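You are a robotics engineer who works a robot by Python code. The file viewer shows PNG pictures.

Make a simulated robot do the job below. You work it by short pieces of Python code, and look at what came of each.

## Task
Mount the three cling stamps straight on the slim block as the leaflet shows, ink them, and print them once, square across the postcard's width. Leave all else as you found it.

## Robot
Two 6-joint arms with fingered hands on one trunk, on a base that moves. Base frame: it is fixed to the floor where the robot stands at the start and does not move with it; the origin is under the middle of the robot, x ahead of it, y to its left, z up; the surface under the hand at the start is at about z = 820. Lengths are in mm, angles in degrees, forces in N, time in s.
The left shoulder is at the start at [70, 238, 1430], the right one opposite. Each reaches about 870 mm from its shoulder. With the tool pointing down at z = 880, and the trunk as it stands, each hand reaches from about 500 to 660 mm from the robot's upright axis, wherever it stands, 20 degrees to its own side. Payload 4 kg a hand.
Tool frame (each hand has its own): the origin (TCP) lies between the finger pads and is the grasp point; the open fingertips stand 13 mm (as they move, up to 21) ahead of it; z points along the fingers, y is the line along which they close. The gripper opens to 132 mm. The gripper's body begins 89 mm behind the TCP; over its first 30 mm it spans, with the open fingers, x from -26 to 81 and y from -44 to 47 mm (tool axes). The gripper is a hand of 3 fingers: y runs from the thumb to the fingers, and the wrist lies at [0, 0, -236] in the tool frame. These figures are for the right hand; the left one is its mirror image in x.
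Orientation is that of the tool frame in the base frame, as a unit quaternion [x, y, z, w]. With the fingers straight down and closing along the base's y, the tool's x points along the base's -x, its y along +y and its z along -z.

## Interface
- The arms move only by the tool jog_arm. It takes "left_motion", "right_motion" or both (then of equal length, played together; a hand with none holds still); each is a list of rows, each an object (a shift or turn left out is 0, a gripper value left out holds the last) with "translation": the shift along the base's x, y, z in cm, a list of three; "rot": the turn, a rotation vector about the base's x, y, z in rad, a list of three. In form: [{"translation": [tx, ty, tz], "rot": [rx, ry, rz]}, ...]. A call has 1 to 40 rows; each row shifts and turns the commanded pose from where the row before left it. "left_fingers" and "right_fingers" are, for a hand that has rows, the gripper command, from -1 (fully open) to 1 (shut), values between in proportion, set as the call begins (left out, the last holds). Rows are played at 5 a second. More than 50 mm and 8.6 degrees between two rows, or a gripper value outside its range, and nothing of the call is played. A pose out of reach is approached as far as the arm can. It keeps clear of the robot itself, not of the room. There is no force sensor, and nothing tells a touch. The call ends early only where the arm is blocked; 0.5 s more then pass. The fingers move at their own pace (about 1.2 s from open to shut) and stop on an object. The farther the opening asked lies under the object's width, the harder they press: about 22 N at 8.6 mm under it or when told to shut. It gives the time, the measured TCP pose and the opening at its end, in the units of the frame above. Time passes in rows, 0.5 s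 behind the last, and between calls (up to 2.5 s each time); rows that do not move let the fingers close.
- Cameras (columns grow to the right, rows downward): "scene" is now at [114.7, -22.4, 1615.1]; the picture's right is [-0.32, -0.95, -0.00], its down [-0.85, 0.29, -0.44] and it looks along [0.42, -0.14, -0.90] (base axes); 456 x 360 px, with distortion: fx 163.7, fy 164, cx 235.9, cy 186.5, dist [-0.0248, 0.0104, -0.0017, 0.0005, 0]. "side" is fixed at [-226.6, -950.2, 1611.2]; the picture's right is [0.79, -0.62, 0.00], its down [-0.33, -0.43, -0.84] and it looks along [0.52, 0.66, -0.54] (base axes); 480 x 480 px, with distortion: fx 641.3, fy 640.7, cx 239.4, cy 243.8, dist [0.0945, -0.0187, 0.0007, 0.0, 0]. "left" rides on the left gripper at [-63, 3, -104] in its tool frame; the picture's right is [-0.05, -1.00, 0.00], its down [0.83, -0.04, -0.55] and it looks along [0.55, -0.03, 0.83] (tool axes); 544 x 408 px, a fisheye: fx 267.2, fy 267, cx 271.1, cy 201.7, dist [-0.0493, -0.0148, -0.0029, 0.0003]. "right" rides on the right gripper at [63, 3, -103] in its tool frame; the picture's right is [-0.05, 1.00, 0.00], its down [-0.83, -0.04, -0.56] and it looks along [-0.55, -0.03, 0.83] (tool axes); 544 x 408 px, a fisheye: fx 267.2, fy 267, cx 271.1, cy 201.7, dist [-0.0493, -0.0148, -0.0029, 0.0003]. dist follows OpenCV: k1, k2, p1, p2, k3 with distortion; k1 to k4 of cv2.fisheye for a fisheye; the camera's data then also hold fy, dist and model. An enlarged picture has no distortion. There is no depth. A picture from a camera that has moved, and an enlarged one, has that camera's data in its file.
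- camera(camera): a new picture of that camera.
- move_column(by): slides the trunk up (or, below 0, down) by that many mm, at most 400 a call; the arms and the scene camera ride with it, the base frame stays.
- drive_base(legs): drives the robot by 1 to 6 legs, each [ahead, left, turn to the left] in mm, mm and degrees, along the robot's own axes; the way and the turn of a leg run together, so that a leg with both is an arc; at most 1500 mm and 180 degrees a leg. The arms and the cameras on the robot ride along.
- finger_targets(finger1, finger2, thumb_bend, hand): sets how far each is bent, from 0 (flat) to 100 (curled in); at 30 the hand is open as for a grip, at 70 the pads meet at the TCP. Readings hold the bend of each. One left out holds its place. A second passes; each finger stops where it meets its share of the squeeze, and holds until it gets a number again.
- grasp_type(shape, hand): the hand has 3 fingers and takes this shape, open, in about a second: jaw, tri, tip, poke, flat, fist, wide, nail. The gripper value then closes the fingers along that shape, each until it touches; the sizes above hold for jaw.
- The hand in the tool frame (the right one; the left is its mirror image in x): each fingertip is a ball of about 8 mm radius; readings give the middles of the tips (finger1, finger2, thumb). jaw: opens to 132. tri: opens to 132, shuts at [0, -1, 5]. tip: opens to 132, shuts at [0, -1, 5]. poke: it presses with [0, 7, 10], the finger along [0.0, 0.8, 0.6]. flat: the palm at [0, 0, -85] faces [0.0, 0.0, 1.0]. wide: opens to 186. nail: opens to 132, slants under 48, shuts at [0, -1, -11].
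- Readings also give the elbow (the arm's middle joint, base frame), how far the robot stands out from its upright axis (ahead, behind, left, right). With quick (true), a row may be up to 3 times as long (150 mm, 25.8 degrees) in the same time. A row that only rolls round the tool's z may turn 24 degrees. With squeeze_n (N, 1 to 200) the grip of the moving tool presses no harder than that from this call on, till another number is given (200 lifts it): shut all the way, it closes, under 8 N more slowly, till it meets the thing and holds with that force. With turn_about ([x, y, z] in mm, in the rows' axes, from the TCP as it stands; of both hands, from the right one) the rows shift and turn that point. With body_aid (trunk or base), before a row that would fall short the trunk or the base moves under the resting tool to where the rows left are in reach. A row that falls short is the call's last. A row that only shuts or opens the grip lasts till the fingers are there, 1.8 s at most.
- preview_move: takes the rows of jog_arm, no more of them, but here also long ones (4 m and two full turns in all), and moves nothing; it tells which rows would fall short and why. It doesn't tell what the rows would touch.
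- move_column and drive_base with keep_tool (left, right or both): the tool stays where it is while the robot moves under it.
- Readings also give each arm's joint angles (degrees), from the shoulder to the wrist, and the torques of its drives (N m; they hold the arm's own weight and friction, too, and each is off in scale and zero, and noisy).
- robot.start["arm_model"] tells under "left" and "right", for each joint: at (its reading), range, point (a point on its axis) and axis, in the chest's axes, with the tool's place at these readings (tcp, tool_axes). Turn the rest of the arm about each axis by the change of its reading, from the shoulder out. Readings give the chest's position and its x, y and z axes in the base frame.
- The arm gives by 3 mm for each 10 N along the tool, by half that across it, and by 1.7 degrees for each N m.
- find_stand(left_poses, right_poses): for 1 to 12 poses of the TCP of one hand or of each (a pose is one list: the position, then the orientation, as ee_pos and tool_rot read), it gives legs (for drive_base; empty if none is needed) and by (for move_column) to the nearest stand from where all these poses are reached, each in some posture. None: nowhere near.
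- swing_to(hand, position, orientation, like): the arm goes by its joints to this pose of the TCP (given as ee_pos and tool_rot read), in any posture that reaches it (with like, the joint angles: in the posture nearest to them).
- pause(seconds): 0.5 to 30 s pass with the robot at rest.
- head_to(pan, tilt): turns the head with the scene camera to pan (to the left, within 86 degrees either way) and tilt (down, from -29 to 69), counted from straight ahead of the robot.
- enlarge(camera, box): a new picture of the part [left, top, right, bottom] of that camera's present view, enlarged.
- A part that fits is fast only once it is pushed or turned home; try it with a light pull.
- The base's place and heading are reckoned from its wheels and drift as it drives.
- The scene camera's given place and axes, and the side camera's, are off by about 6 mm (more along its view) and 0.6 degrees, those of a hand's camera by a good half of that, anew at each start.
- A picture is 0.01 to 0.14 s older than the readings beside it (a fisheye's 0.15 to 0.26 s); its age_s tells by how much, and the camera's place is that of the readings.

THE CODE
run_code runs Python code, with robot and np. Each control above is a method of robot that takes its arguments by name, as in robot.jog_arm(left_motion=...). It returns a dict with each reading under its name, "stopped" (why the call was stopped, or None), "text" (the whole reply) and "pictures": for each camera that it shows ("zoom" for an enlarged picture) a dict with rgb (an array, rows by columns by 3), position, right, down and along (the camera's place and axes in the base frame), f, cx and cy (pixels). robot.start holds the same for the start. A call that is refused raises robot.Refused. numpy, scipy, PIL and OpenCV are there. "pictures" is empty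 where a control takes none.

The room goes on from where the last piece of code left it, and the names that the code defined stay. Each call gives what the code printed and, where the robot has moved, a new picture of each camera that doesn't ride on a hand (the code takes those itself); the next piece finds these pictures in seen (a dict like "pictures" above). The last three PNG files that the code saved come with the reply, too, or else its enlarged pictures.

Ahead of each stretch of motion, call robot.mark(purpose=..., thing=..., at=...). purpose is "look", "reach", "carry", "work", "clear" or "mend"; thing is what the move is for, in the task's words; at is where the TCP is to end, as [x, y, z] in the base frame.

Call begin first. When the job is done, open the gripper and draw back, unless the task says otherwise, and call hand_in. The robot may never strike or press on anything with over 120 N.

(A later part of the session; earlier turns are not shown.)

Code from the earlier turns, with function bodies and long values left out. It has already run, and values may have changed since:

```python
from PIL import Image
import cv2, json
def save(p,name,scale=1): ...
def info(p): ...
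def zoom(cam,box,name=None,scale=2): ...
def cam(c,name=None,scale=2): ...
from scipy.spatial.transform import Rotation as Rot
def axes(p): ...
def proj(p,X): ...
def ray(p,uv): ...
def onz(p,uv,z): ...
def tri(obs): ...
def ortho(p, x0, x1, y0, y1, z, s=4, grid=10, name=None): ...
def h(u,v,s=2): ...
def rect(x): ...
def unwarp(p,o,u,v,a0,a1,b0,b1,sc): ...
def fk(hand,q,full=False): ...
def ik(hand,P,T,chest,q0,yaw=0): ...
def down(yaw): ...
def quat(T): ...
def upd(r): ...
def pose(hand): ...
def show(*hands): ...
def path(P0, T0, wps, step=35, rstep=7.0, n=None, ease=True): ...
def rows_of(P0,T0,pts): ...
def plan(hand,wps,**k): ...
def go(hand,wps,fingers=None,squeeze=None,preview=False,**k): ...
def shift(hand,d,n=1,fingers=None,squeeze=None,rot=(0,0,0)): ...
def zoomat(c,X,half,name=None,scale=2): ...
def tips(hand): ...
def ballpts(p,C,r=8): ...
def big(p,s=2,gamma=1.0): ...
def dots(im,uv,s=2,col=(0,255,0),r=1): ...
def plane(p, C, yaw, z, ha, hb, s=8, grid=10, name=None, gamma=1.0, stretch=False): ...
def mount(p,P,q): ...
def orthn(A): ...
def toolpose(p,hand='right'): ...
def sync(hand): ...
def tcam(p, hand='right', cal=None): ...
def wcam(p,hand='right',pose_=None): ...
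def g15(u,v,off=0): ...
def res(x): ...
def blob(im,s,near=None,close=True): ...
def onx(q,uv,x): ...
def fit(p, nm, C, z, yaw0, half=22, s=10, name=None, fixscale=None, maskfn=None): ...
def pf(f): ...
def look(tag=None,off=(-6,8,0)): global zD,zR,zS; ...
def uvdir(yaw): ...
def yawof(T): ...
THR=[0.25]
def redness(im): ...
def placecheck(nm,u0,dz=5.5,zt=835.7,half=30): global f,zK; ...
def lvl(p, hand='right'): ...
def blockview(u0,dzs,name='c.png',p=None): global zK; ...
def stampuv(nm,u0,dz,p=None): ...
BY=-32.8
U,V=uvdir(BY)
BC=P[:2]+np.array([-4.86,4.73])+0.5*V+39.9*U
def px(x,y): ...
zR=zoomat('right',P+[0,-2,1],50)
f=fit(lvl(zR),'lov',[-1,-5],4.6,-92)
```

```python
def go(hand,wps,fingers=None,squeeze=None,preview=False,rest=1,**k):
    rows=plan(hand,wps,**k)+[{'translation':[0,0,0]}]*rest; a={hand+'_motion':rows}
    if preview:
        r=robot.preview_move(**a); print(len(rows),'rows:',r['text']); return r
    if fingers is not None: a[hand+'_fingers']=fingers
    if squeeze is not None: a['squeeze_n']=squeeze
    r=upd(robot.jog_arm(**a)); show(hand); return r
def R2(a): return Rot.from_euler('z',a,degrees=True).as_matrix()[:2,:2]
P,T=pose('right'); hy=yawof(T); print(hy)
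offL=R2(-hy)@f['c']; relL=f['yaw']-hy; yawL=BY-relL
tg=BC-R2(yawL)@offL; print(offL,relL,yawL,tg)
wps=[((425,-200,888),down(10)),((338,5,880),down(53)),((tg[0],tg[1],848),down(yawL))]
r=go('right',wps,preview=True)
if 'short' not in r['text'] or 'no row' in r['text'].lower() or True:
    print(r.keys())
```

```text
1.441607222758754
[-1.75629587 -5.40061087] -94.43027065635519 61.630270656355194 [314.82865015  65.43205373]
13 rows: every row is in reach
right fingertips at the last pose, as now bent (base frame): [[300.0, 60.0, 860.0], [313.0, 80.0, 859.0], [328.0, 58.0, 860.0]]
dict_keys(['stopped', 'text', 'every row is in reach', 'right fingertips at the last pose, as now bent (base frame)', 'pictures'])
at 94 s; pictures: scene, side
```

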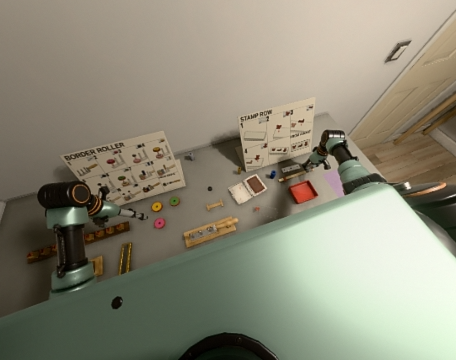

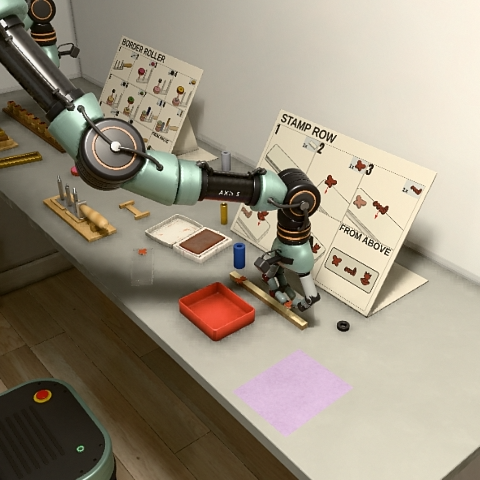

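```python
robot.mark(purpose='carry',thing='love stamp',at=[tg[0],tg[1],836])
r=go('right',wps,step=30,rstep=6)
look()
P,T=pose('right')
THR[0]=0.2
f=fit(lvl(zR),'lov',R2(yawL)@offL,4.6,BY); print(pf(f), R2(-yawof(T))@f['c'], f['yaw']-yawof(T))
zK=zoomat('right',[BC[0],BC[1],836],140)
im=plane(wcam(zK),BC,BY,837,72,30,s=10,grid=5,stretch=True,name='c.png')
```

```text
t 97.7 stopped None base [9.6, 310.6, -0.4] chest [13.6, 309.7, 1428.6]
right [313.1  67.9 849.5] x [-0.478 -0.878  0.001] y [-0.878  0.478 -0.002] z [ 0.001 -0.002 -1.   ] w 5.5 nail bend [74.0, 74.0, 55.0]
   tips [[12.0, 9.3, -10.6], [-11.9, 7.7, -11.1], [0.1, -16.6, -11.1]] q [-20.4, 0.8, 0.0, 109.8, 0.7, -89.3, -151.5] tq [2.99, 0.4, 0.79, 7.76, 0.07, 0.02, 0.06]
t 97.7 stopped None base [9.6, 310.6, -0.4] chest [13.6, 309.7, 1428.6]
right [313.5  68.5 848.1] x [-0.476 -0.88   0.   ] y [-0.88   0.476 -0.001] z [ 0.001 -0.001 -1.   ] w 5.5 nail bend [74.0, 74.0, 55.0]
   tips [[12.0, 9.3, -10.6], [-11.9, 7.7, -11.1], [0.1, -16.6, -11.1]] q [-20.4, 0.8, 0.0, 109.8, 0.7, -89.3, -151.5] tq [2.99, 0.4, 0.79, 7.76, 0.07, 0.02, 0.06]
([3.95, -4.34], np.float64(-34.4), np.float64(1.007), 0.17) [-1.94397103 -5.53704822] -96.01834656307216
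at 98 s; pictures: scene, side, a.png, b.png, c.png
```

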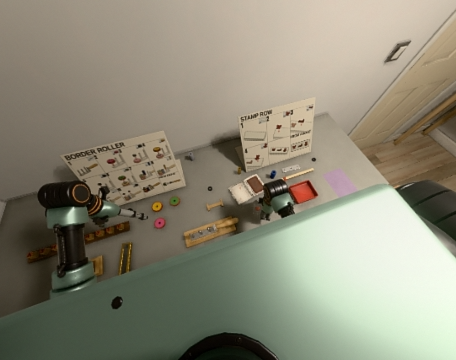

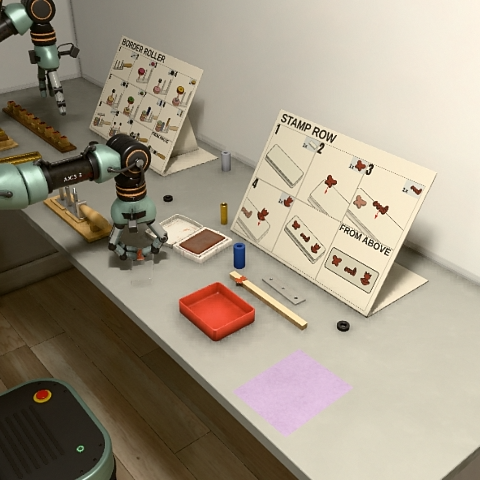

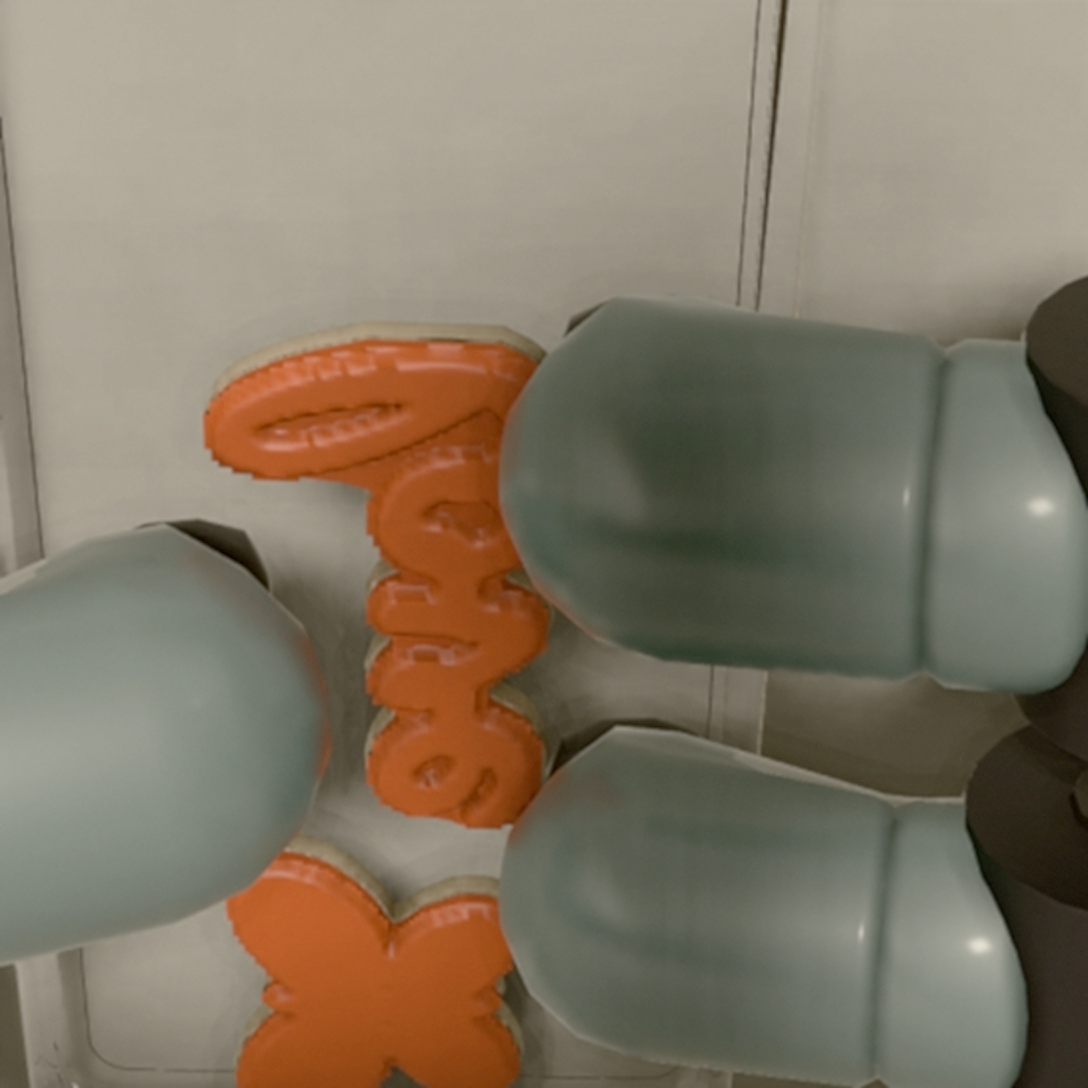

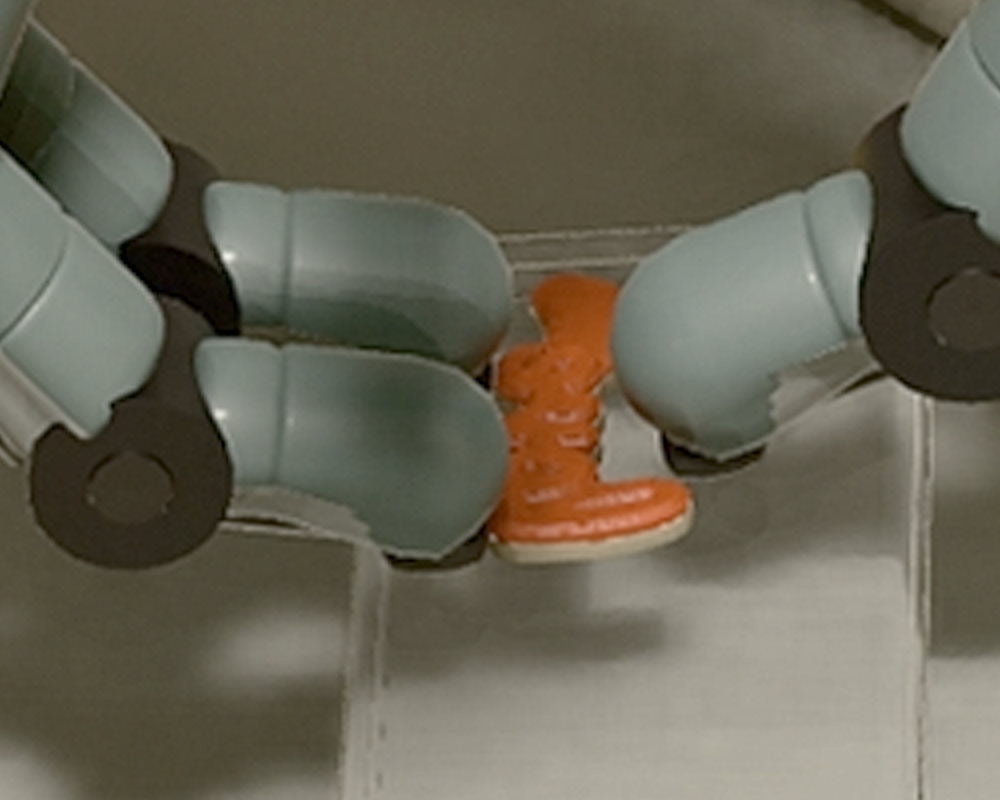

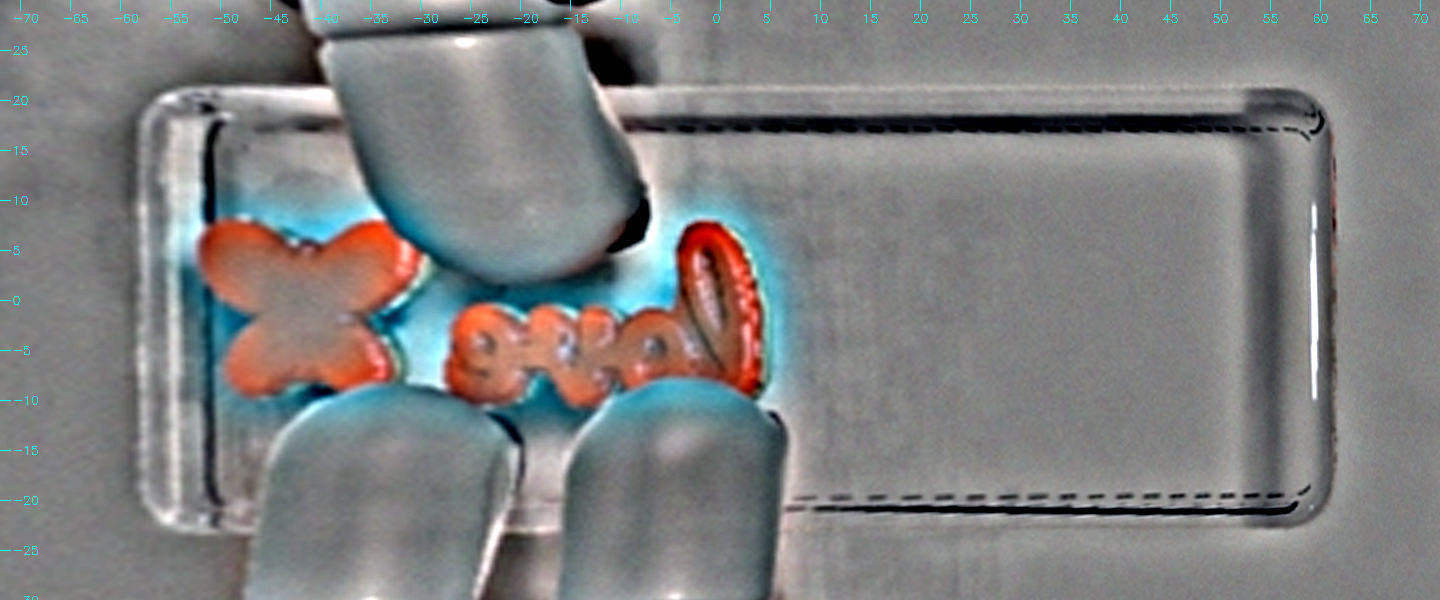

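```python
P,T=pose('right')
d=2.4*U+1.6*V
go('right',[(P+[d[0],d[1],-8.3],down(yawof(T)+1.7))],step=5)
look(); P,T=pose('right')
f=fit(lvl(zR),'lov',R2(yawL)@offL,4.6,BY); print(pf(f), R2(-yawof(T))@f['c'], f['yaw']-yawof(T), 'uv',f['c']@U,f['c']@V)
zK=zoomat('right',[BC[0],BC[1],836],150)
im=plane(lvl(zK),f['c'],BY,-2.7,72,30,s=14,grid=5,stretch=True,name='c.png')
fb=fit(lvl(zK),'but',f['c']-39*U,0.5,BY,half=14); print(pf(fb),(fb['c']-f['c'])@U,(fb['c']-f['c'])@V)
```

```text
t 98.6 stopped None base [9.6, 310.6, -0.4] chest [13.7, 309.5, 1428.6]
right [312.7  62.6 840.7] x [-0.453 -0.892  0.003] y [-0.892  0.453  0.002] z [-0.003 -0.002 -1.   ] w 5.5 nail bend [74.0, 74.0, 55.0]
   tips [[12.0, 9.3, -10.6], [-11.9, 7.7, -11.1], [0.1, -16.6, -11.1]] q [-20.3, 1.7, 0.0, 108.4, 1.5, -88.1, -152.7] tq [1.41, 0.14, 1.17, 7.9, -0.02, -0.02, 0.06]
t 98.6 stopped None base [9.6, 310.6, -0.4] chest [13.7, 309.5, 1428.6]
right [313.   63.1 841.6] x [-0.452 -0.892  0.002] y [-0.892  0.452 -0.001] z [-0.    -0.002 -1.   ] w 5.5 nail bend [74.0, 74.0, 55.0]
   tips [[12.0, 9.3, -10.6], [-11.9, 7.7, -11.1], [0.1, -16.6, -11.1]] q [-20.3, 1.7, 0.0, 108.4, 1.5, -88.1, -152.7] tq [1.41, 0.14, 1.17, 7.9, -0.02, -0.02, 0.06]
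([4.12, -4.21], np.float64(-32.8), np.float64(1.011), 0.17) [-1.88644105 -5.57704794] -95.88769280206057 uv 1.3028546291377403 5.74148877464299
([23.79, 29.42], np.float64(-33.2), np.float64(0.988), 0.15) -38.922056099064456 -1.6831462374865997
at 99 s; pictures: scene, side, a.png, b.png
```

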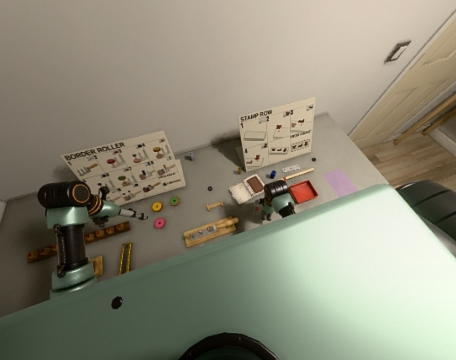

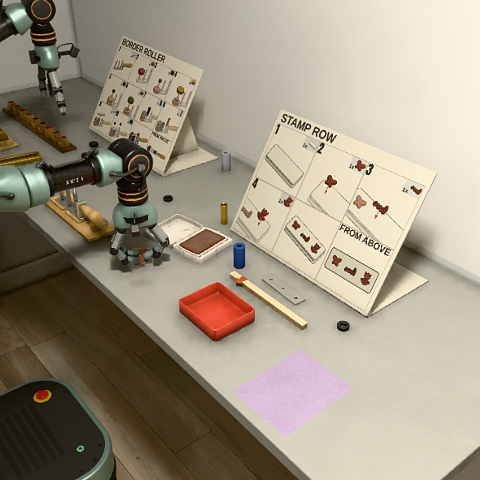

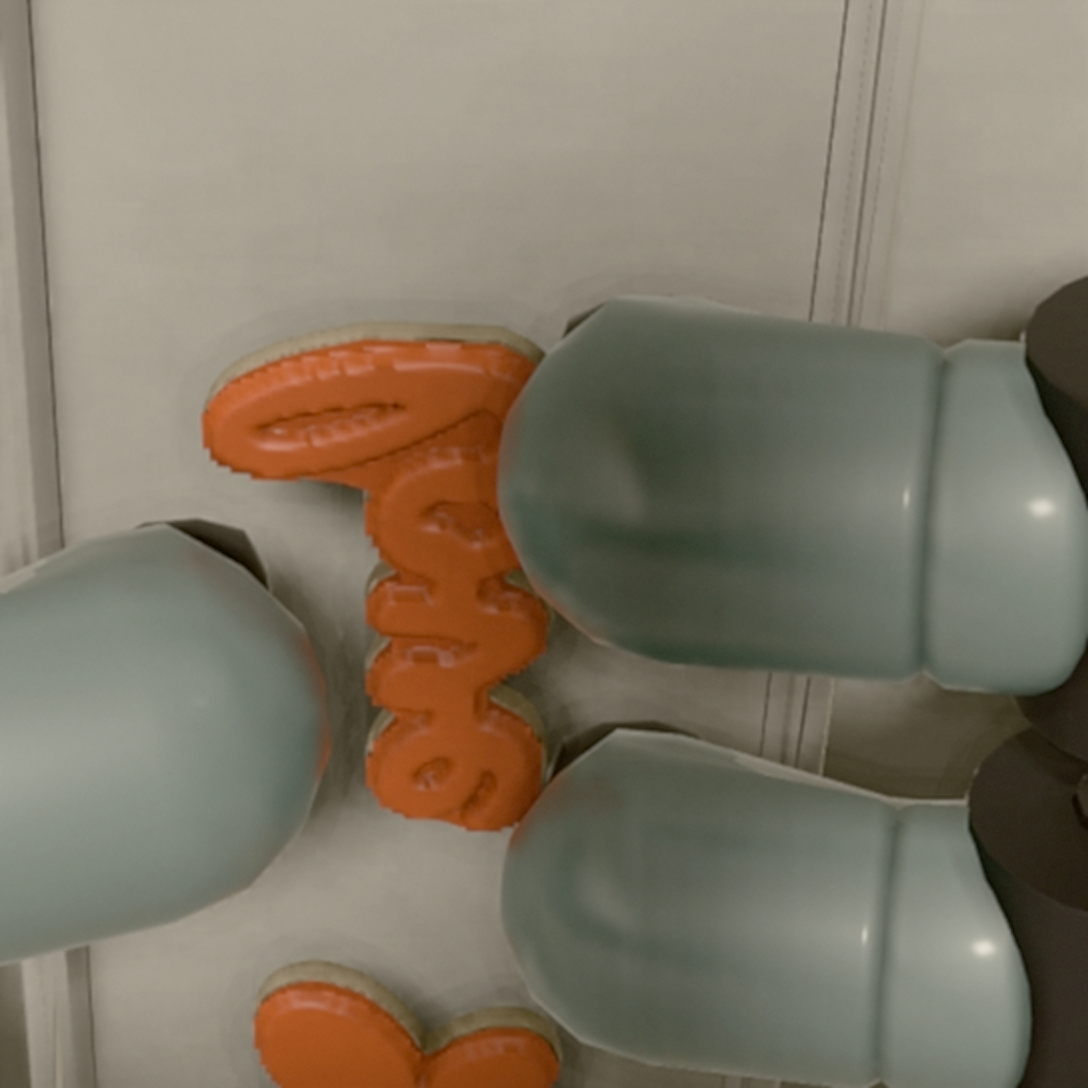

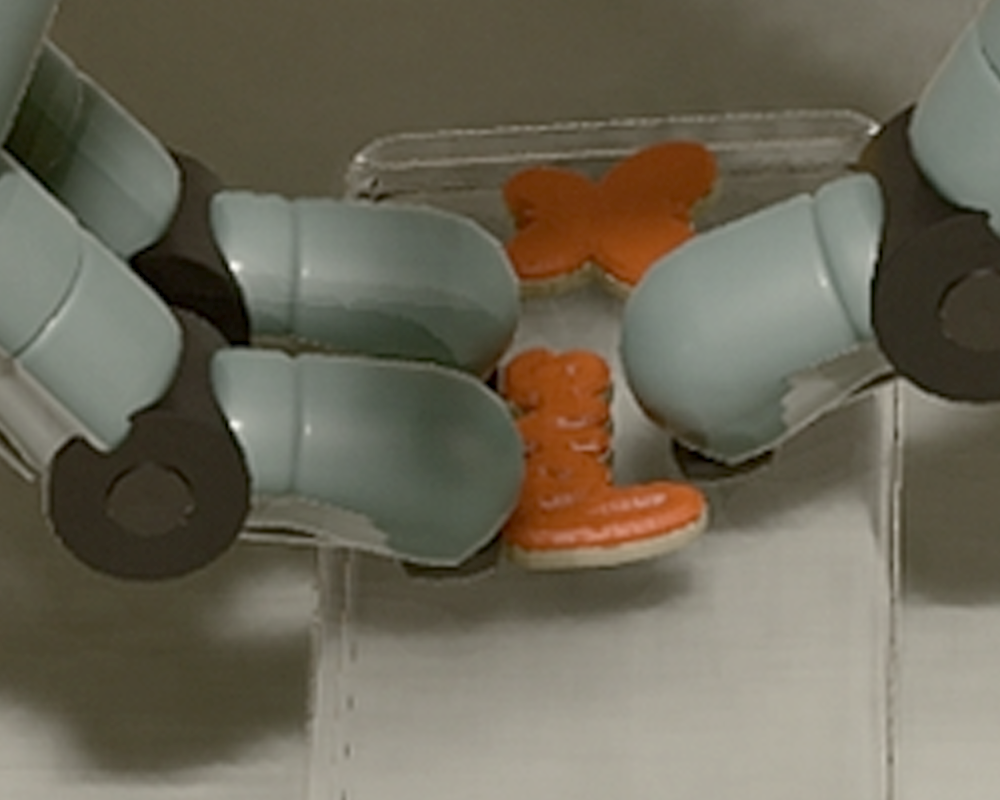

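```python
im=plane(lvl(zK),f['c'],BY,-2.7,72,30,s=10,grid=5,stretch=True,name='c.png')
def edges(p,C,dz,us=(-45,20,35,48),vs=(-12,14)):
    s=10; im=plane(p,C,BY,dz,72,32,s=s,grid=0).astype(float).mean(2)
    import matplotlib; matplotlib.use('Agg')
    return im
g=plane(lvl(zK),f['c'],BY,-2.7,72,30,s=20,grid=0,stretch=True)
crop=lambda u0,u1,v0,v1: g[int((30-v1)*20):int((30-v0)*20),int((72+u0)*20):int((72+u1)*20)]
def lab(u0,u1,v0,v1):
    im=np.ascontiguousarray(crop(u0,u1,v0,v1))
    for u in range(u0,u1,2): cv2.line(im,((u-u0)*20,0),((u-u0)*20,8),(0,255,255),1); cv2.putText(im,str(u),((u-u0)*20-10,20),0,.35,(0,255,255),1)
    for v in range(v0,v1,2): cv2.line(im,(0,(v1-v)*20),(8,(v1-v)*20),(0,255,255),1); cv2.putText(im,str(v),(10,(v1-v)*20+4),0,.35,(0,255,255),1)
    return im
Image.fromarray(np.hstack([lab(-66,-44,-28,28),lab(10,20,-28,28),lab(48,68,-28,28)])).save('d.png')
```

```text
at 99 s; pictures: c.png, d.png
```

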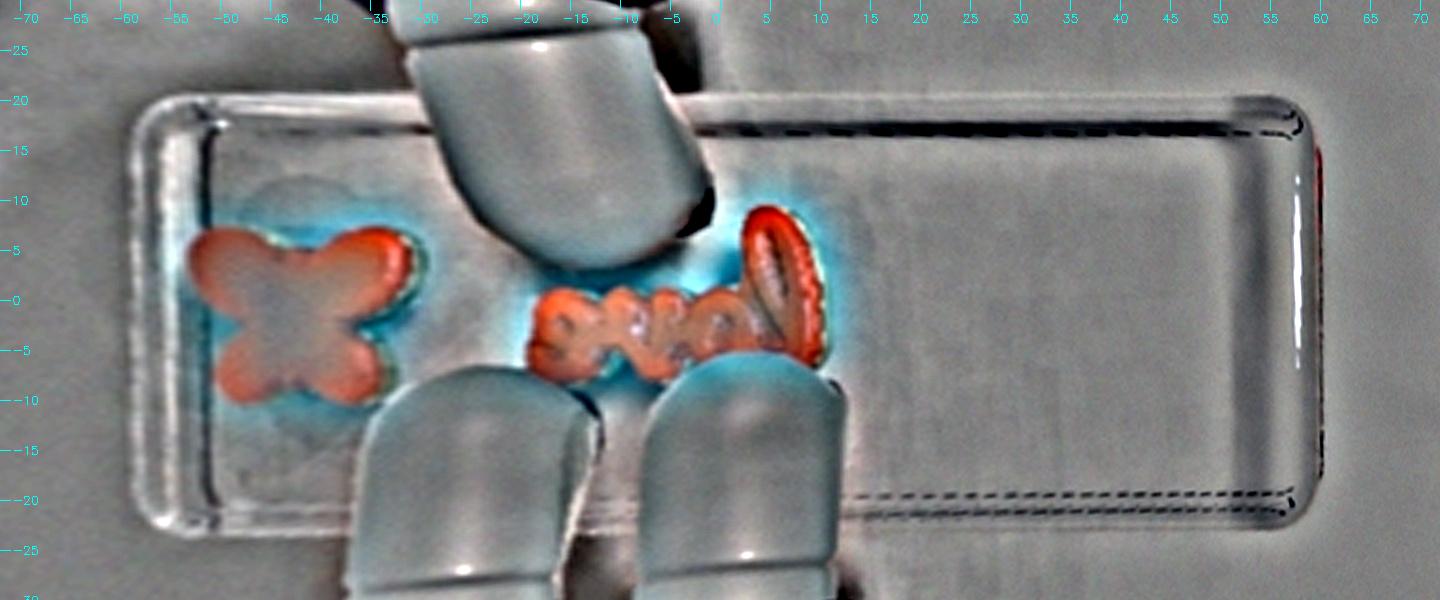

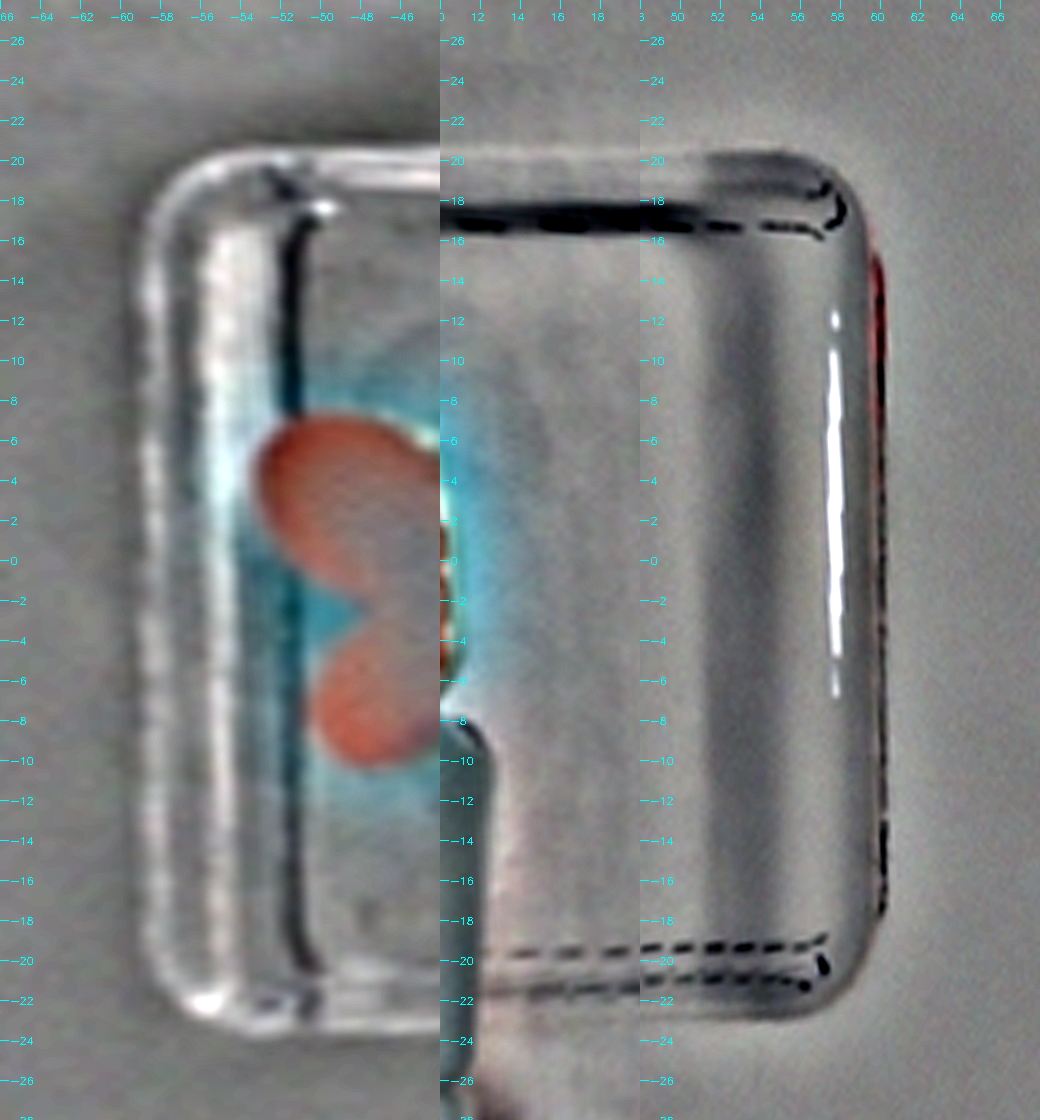

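```python
d=-0.8*U-1.3*V
r=upd(robot.jog_arm(right_motion=[{'translation':[d[0]/10,d[1]/10,-0.25]},{'translation':[0,0,-0.25]},{'translation':[0,0,0]}]))
def chk(nm,c0,u_but,dzb=1.3,dzs=4.6,extra=True):
    global f,zK,g,fb
    look(); P,T=pose('right')
    f=fit(lvl(zR),nm,c0,dzs,BY); print(nm,pf(f), 'inhand',R2(-yawof(T))@f['c'], f['yaw']-yawof(T))
    zK=zoomat('right',[BC[0],BC[1],836],150)
    plane(lvl(zK),f['c'],BY,dzb,72,30,s=10,grid=5,stretch=True,name='c.png') if u_but>-50 else plane(lvl(zK),f['c']-39*U,BY,dzb,72,30,s=10,grid=5,stretch=True,name='c.png')
    try:
        fb=fit(lvl(zK),'but',f['c']+u_but*U,dzb+3.3,BY,half=14); print('but',pf(fb),(fb['c']-f['c'])@U,(fb['c']-f['c'])@V)
    except Exception as e: print(e)
chk('lov',f['c'],-39)
```

```text
t 99.5 stopped None base [9.6, 310.6, -0.4] chest [13.1, 309.8, 1428.7]
right [314.   63.  836.3] x [-0.455 -0.891  0.002] y [-0.891  0.455 -0.   ] z [-0.001 -0.002 -1.   ] w 5.7 nail bend [74.0, 74.0, 55.0]
   tips [[12.0, 9.3, -10.6], [-11.9, 7.7, -11.1], [0.1, -16.6, -11.1]] q [-20.0, 1.5, 0.0, 107.1, 1.3, -87.1, -152.8] tq [2.54, -0.16, 0.78, 6.94, 0.04, 0.0, 0.06]
lov ([4.1, -4.05], np.float64(-32.6), np.float64(1.015), 0.17) inhand [-1.74023537 -5.49190019] -95.51327566270311
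but ([25.97, 30.67], np.float64(-33.2), np.float64(1.019), 0.17) -41.02807783605984 -0.42269957364938227
at 99 s; pictures: scene, side, a.png, b.png, c.png
```

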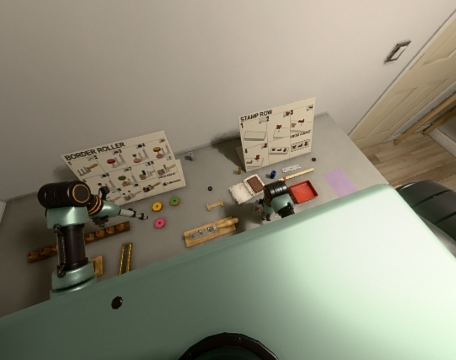

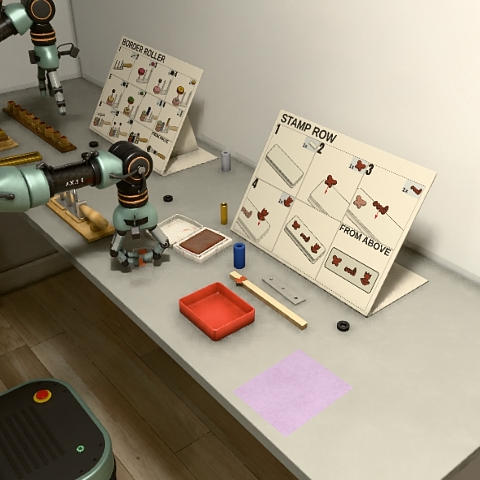

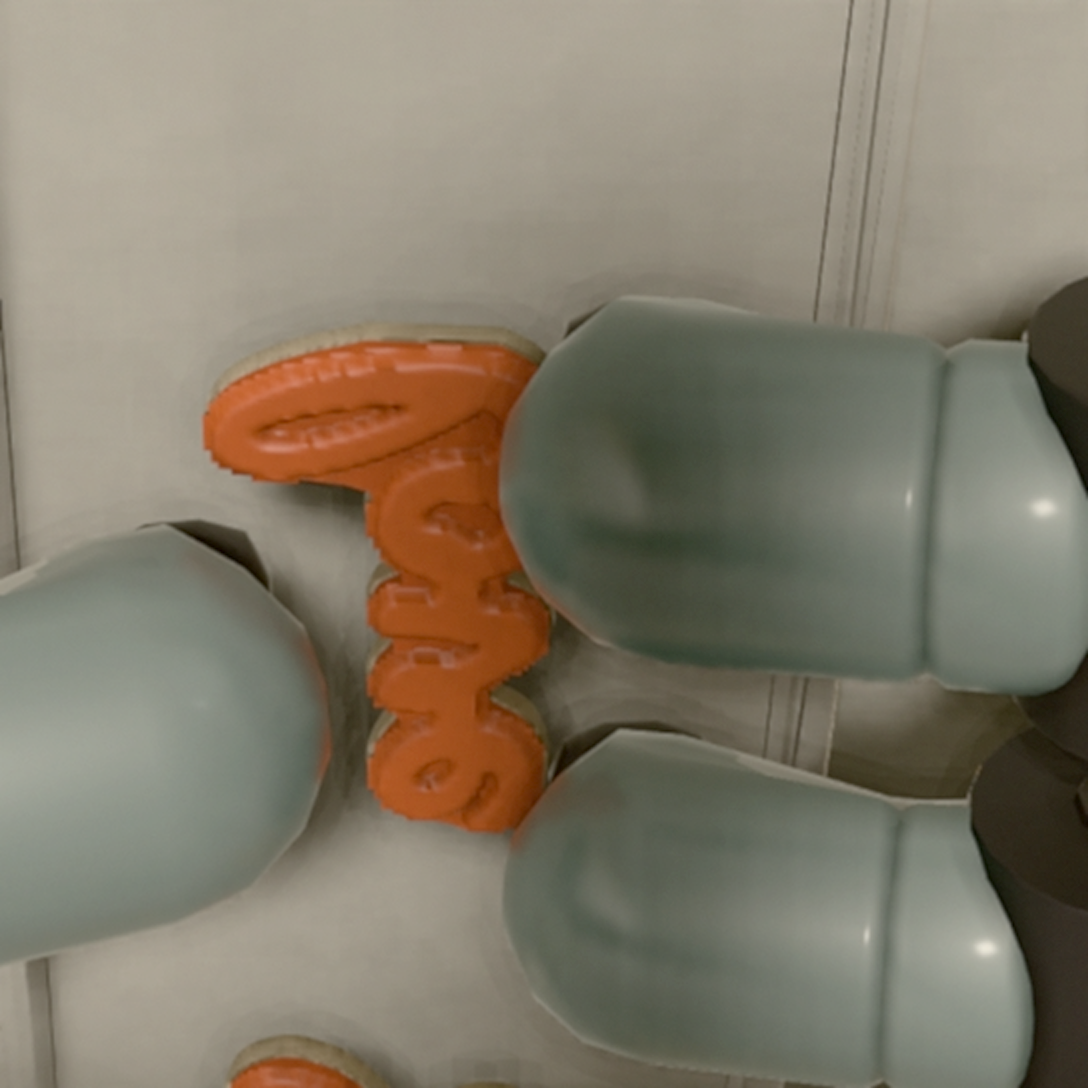

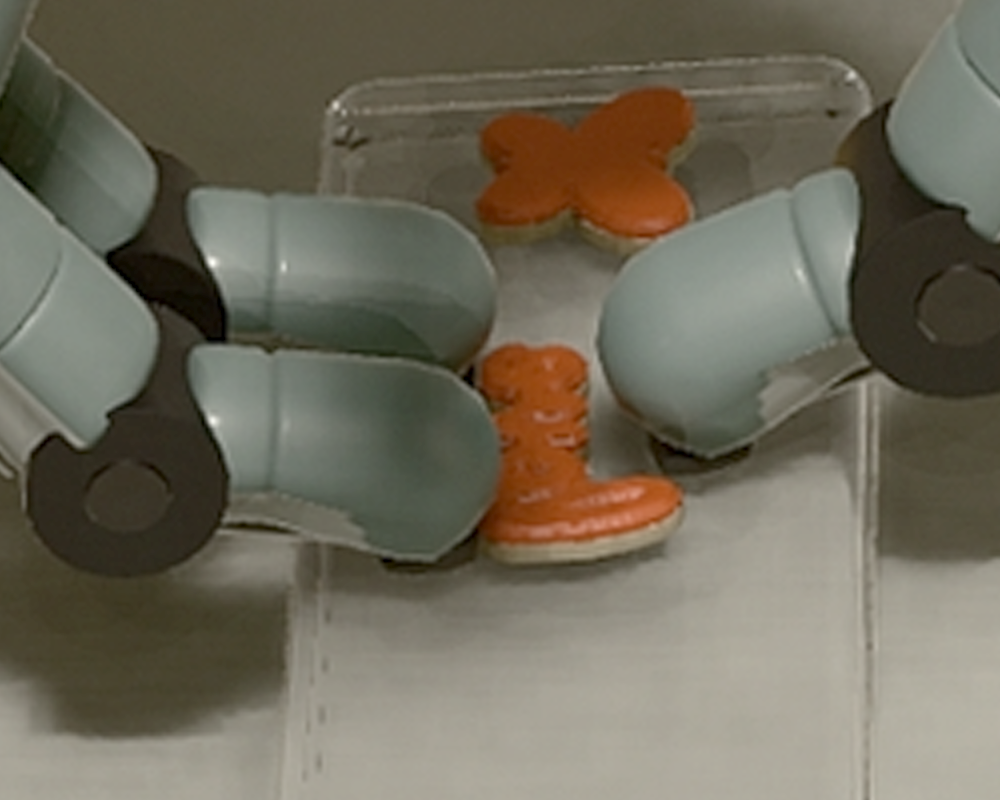

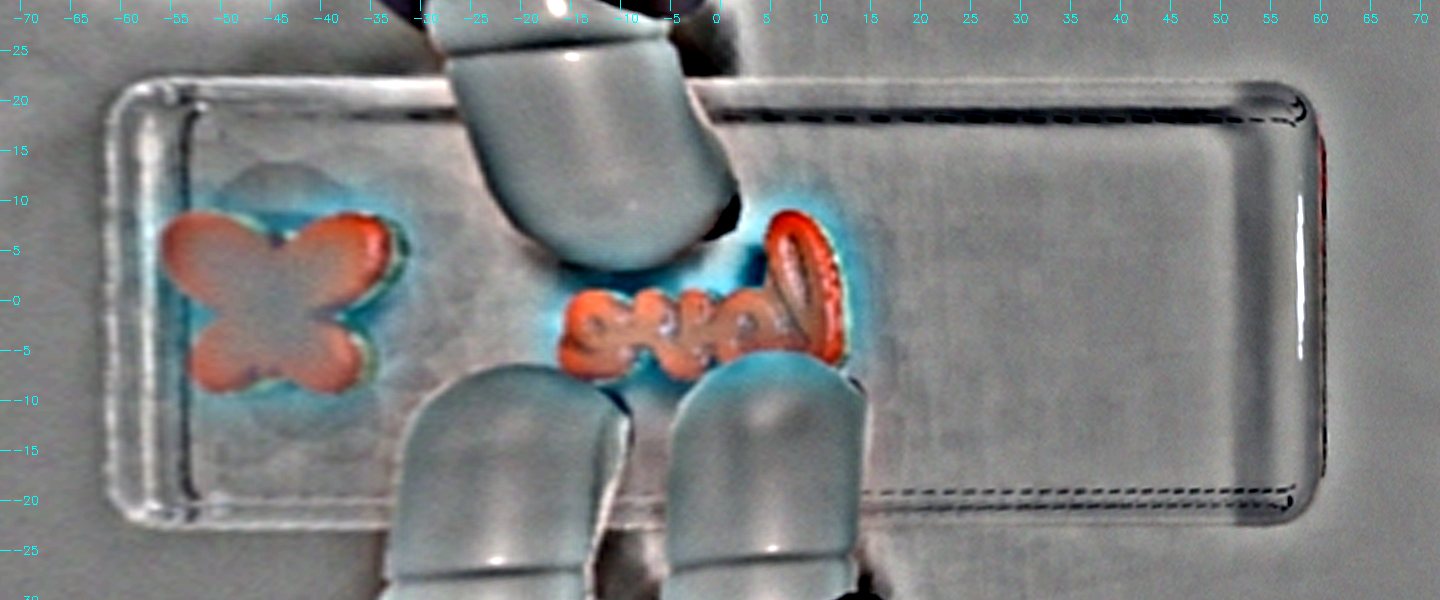

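```python
robot.mark(purpose='work',thing='love stamp',at=[314,63,844.5])
cL=f['c'].copy()
r=upd(robot.jog_arm(right_motion=[{'translation':[0,0,0]},{'translation':[0,0,0.4]},{'translation':[0,0,0.45]},{'translation':[0,0,0]}],right_fingers=0.66))
look(); P,T=pose('right')
for dz in (-1,-2,-3): f=fit(lvl(zR),'lov',cL,dz,BY); print(dz,pf(f),'tool',T[:2,:2].T@f['c'])
```

```text
t 101.2 stopped None base [9.6, 310.6, -0.4] chest [13.6, 309.6, 1428.6]
right [314.1  64.9 843.3] x [-0.454 -0.891  0.002] y [-0.891  0.454 -0.   ] z [-0.    -0.002 -1.   ] w 22.5 nail bend [69.0, 69.0, 53.0]
   tips [[12.1, 18.7, -11.7], [-11.8, 19.1, -11.2], [0.2, -21.1, -12.0]] q [-20.3, 1.5, 0.0, 108.7, 1.3, -88.3, -152.8] tq [1.82, 0.59, 0.82, 8.16, 0.11, -0.13, 0.06]
-1 ([4.94, -3.02], np.float64(-31.5), np.float64(1.01), 0.13) tool [ 0.45144542 -5.77900798]
-2 ([5.32, -2.5], np.float64(-31.5), np.float64(1.019), 0.12) tool [-0.18642564 -5.87308819]
-3 ([5.7, -2.0], np.float64(-31.6), np.float64(1.029), 0.13) tool [-0.80015542 -5.98867683]
at 101 s; pictures: scene, side, a.png, b.png
```

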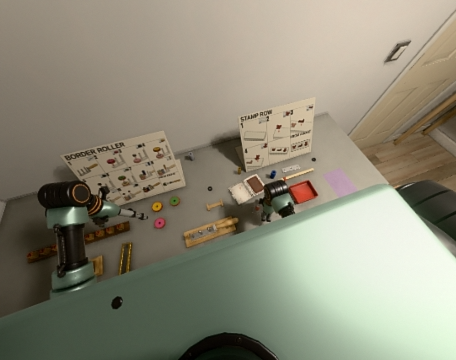

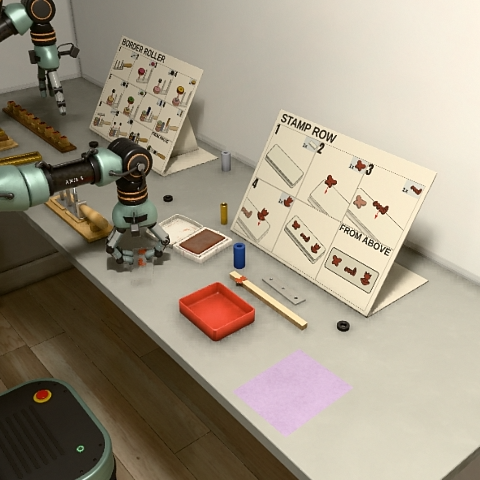

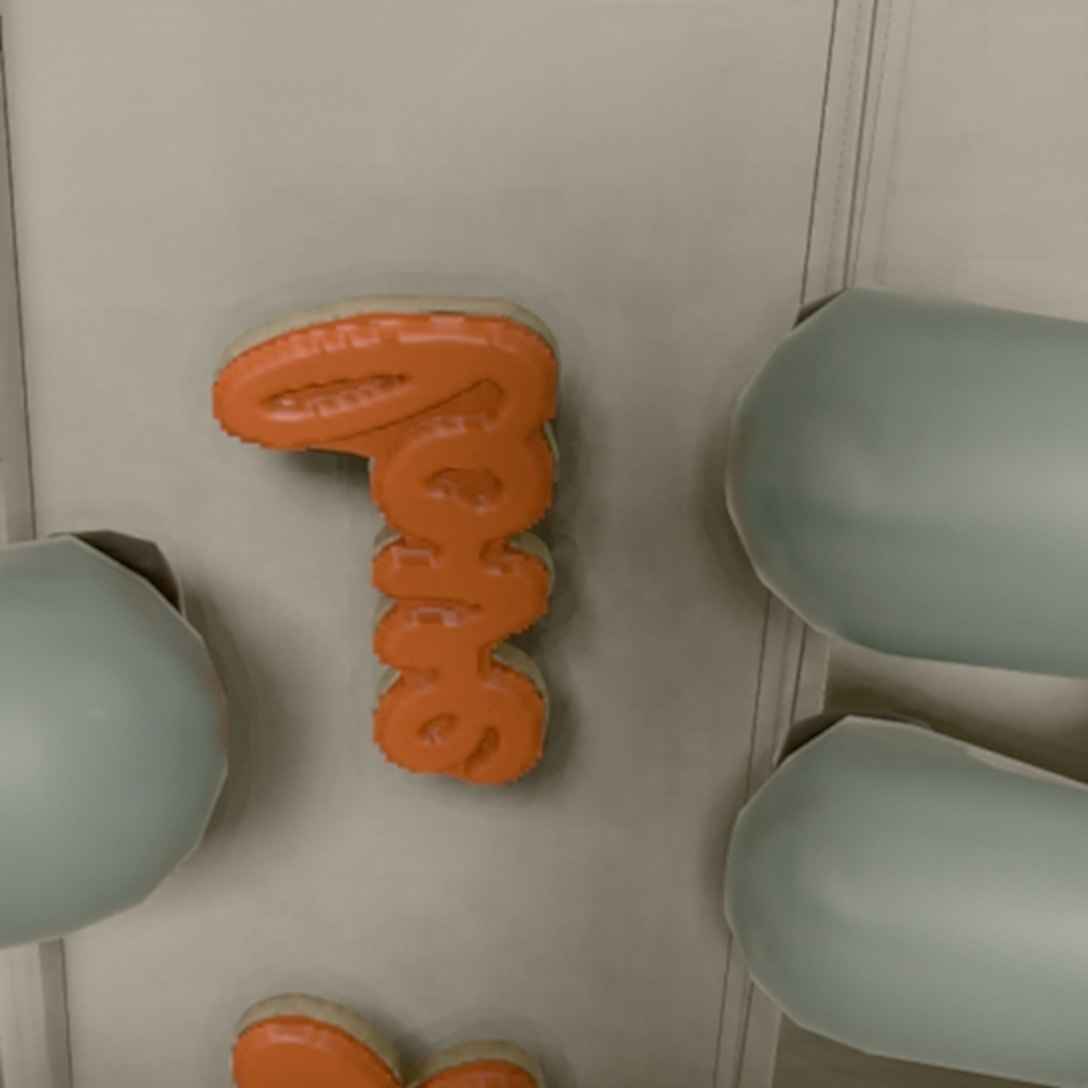

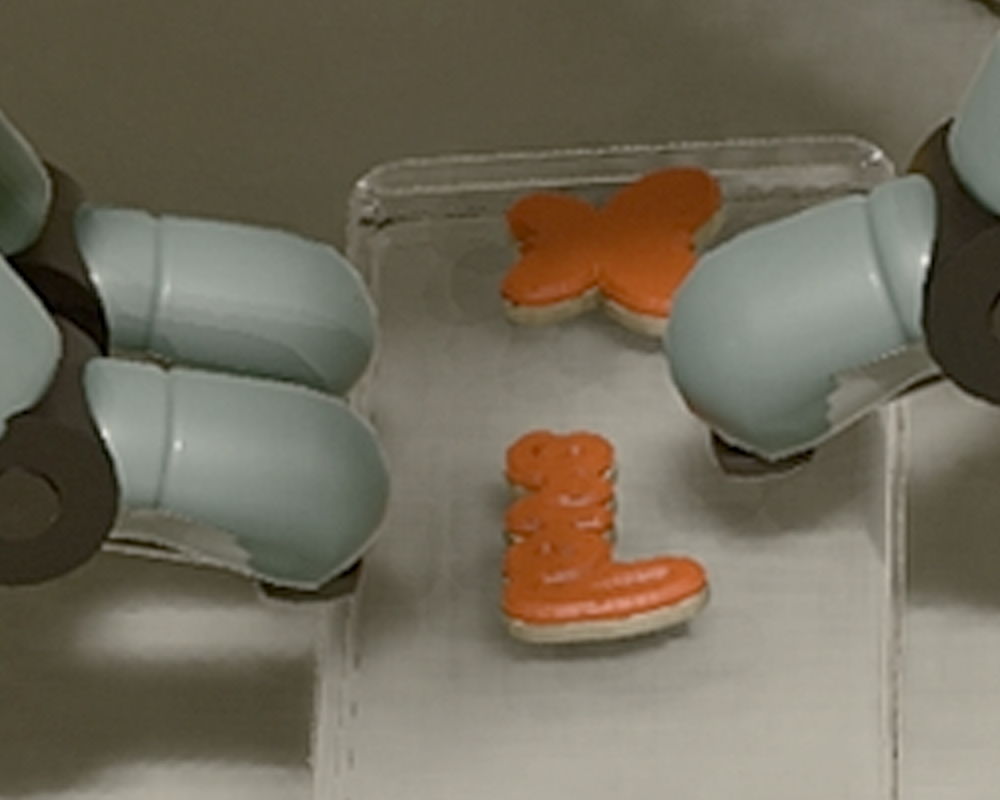

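```python
P,T=pose('right')
d=T@np.array([1.2,11.5,0]); d[2]=0
robot.mark(purpose='work',thing='love stamp',at=(P+d+[0,0,-10]).tolist())
rows=[{'translation':(d/10).tolist()},{'translation':[0,0,-0.3]},{'translation':[0,0,-0.55]},{'translation':[0,0,-0.45]},{'translation':[0,0,-0.4]}]
r=upd(robot.jog_arm(right_motion=rows)); look()
```

```text
t 102.7 stopped None base [9.7, 310.6, -0.4] chest [12.0, 310.5, 1429.2]
right [305.9  67.  834.2] x [-0.454 -0.891  0.001] y [-0.891  0.454 -0.017] z [ 0.015 -0.009 -1.   ] w 23.8 nail bend [69.0, 69.0, 53.0]
   tips [[12.1, 18.7, -11.7], [-11.8, 19.1, -11.2], [0.1, -18.0, -16.3]] q [-22.1, 0.6, 0.0, 108.1, 0.2, -85.2, -153.0] tq [-4.91, -1.77, 0.79, 0.47, 0.55, -0.41, 0.08]
at 103 s; pictures: scene, side, a.png, b.png
```

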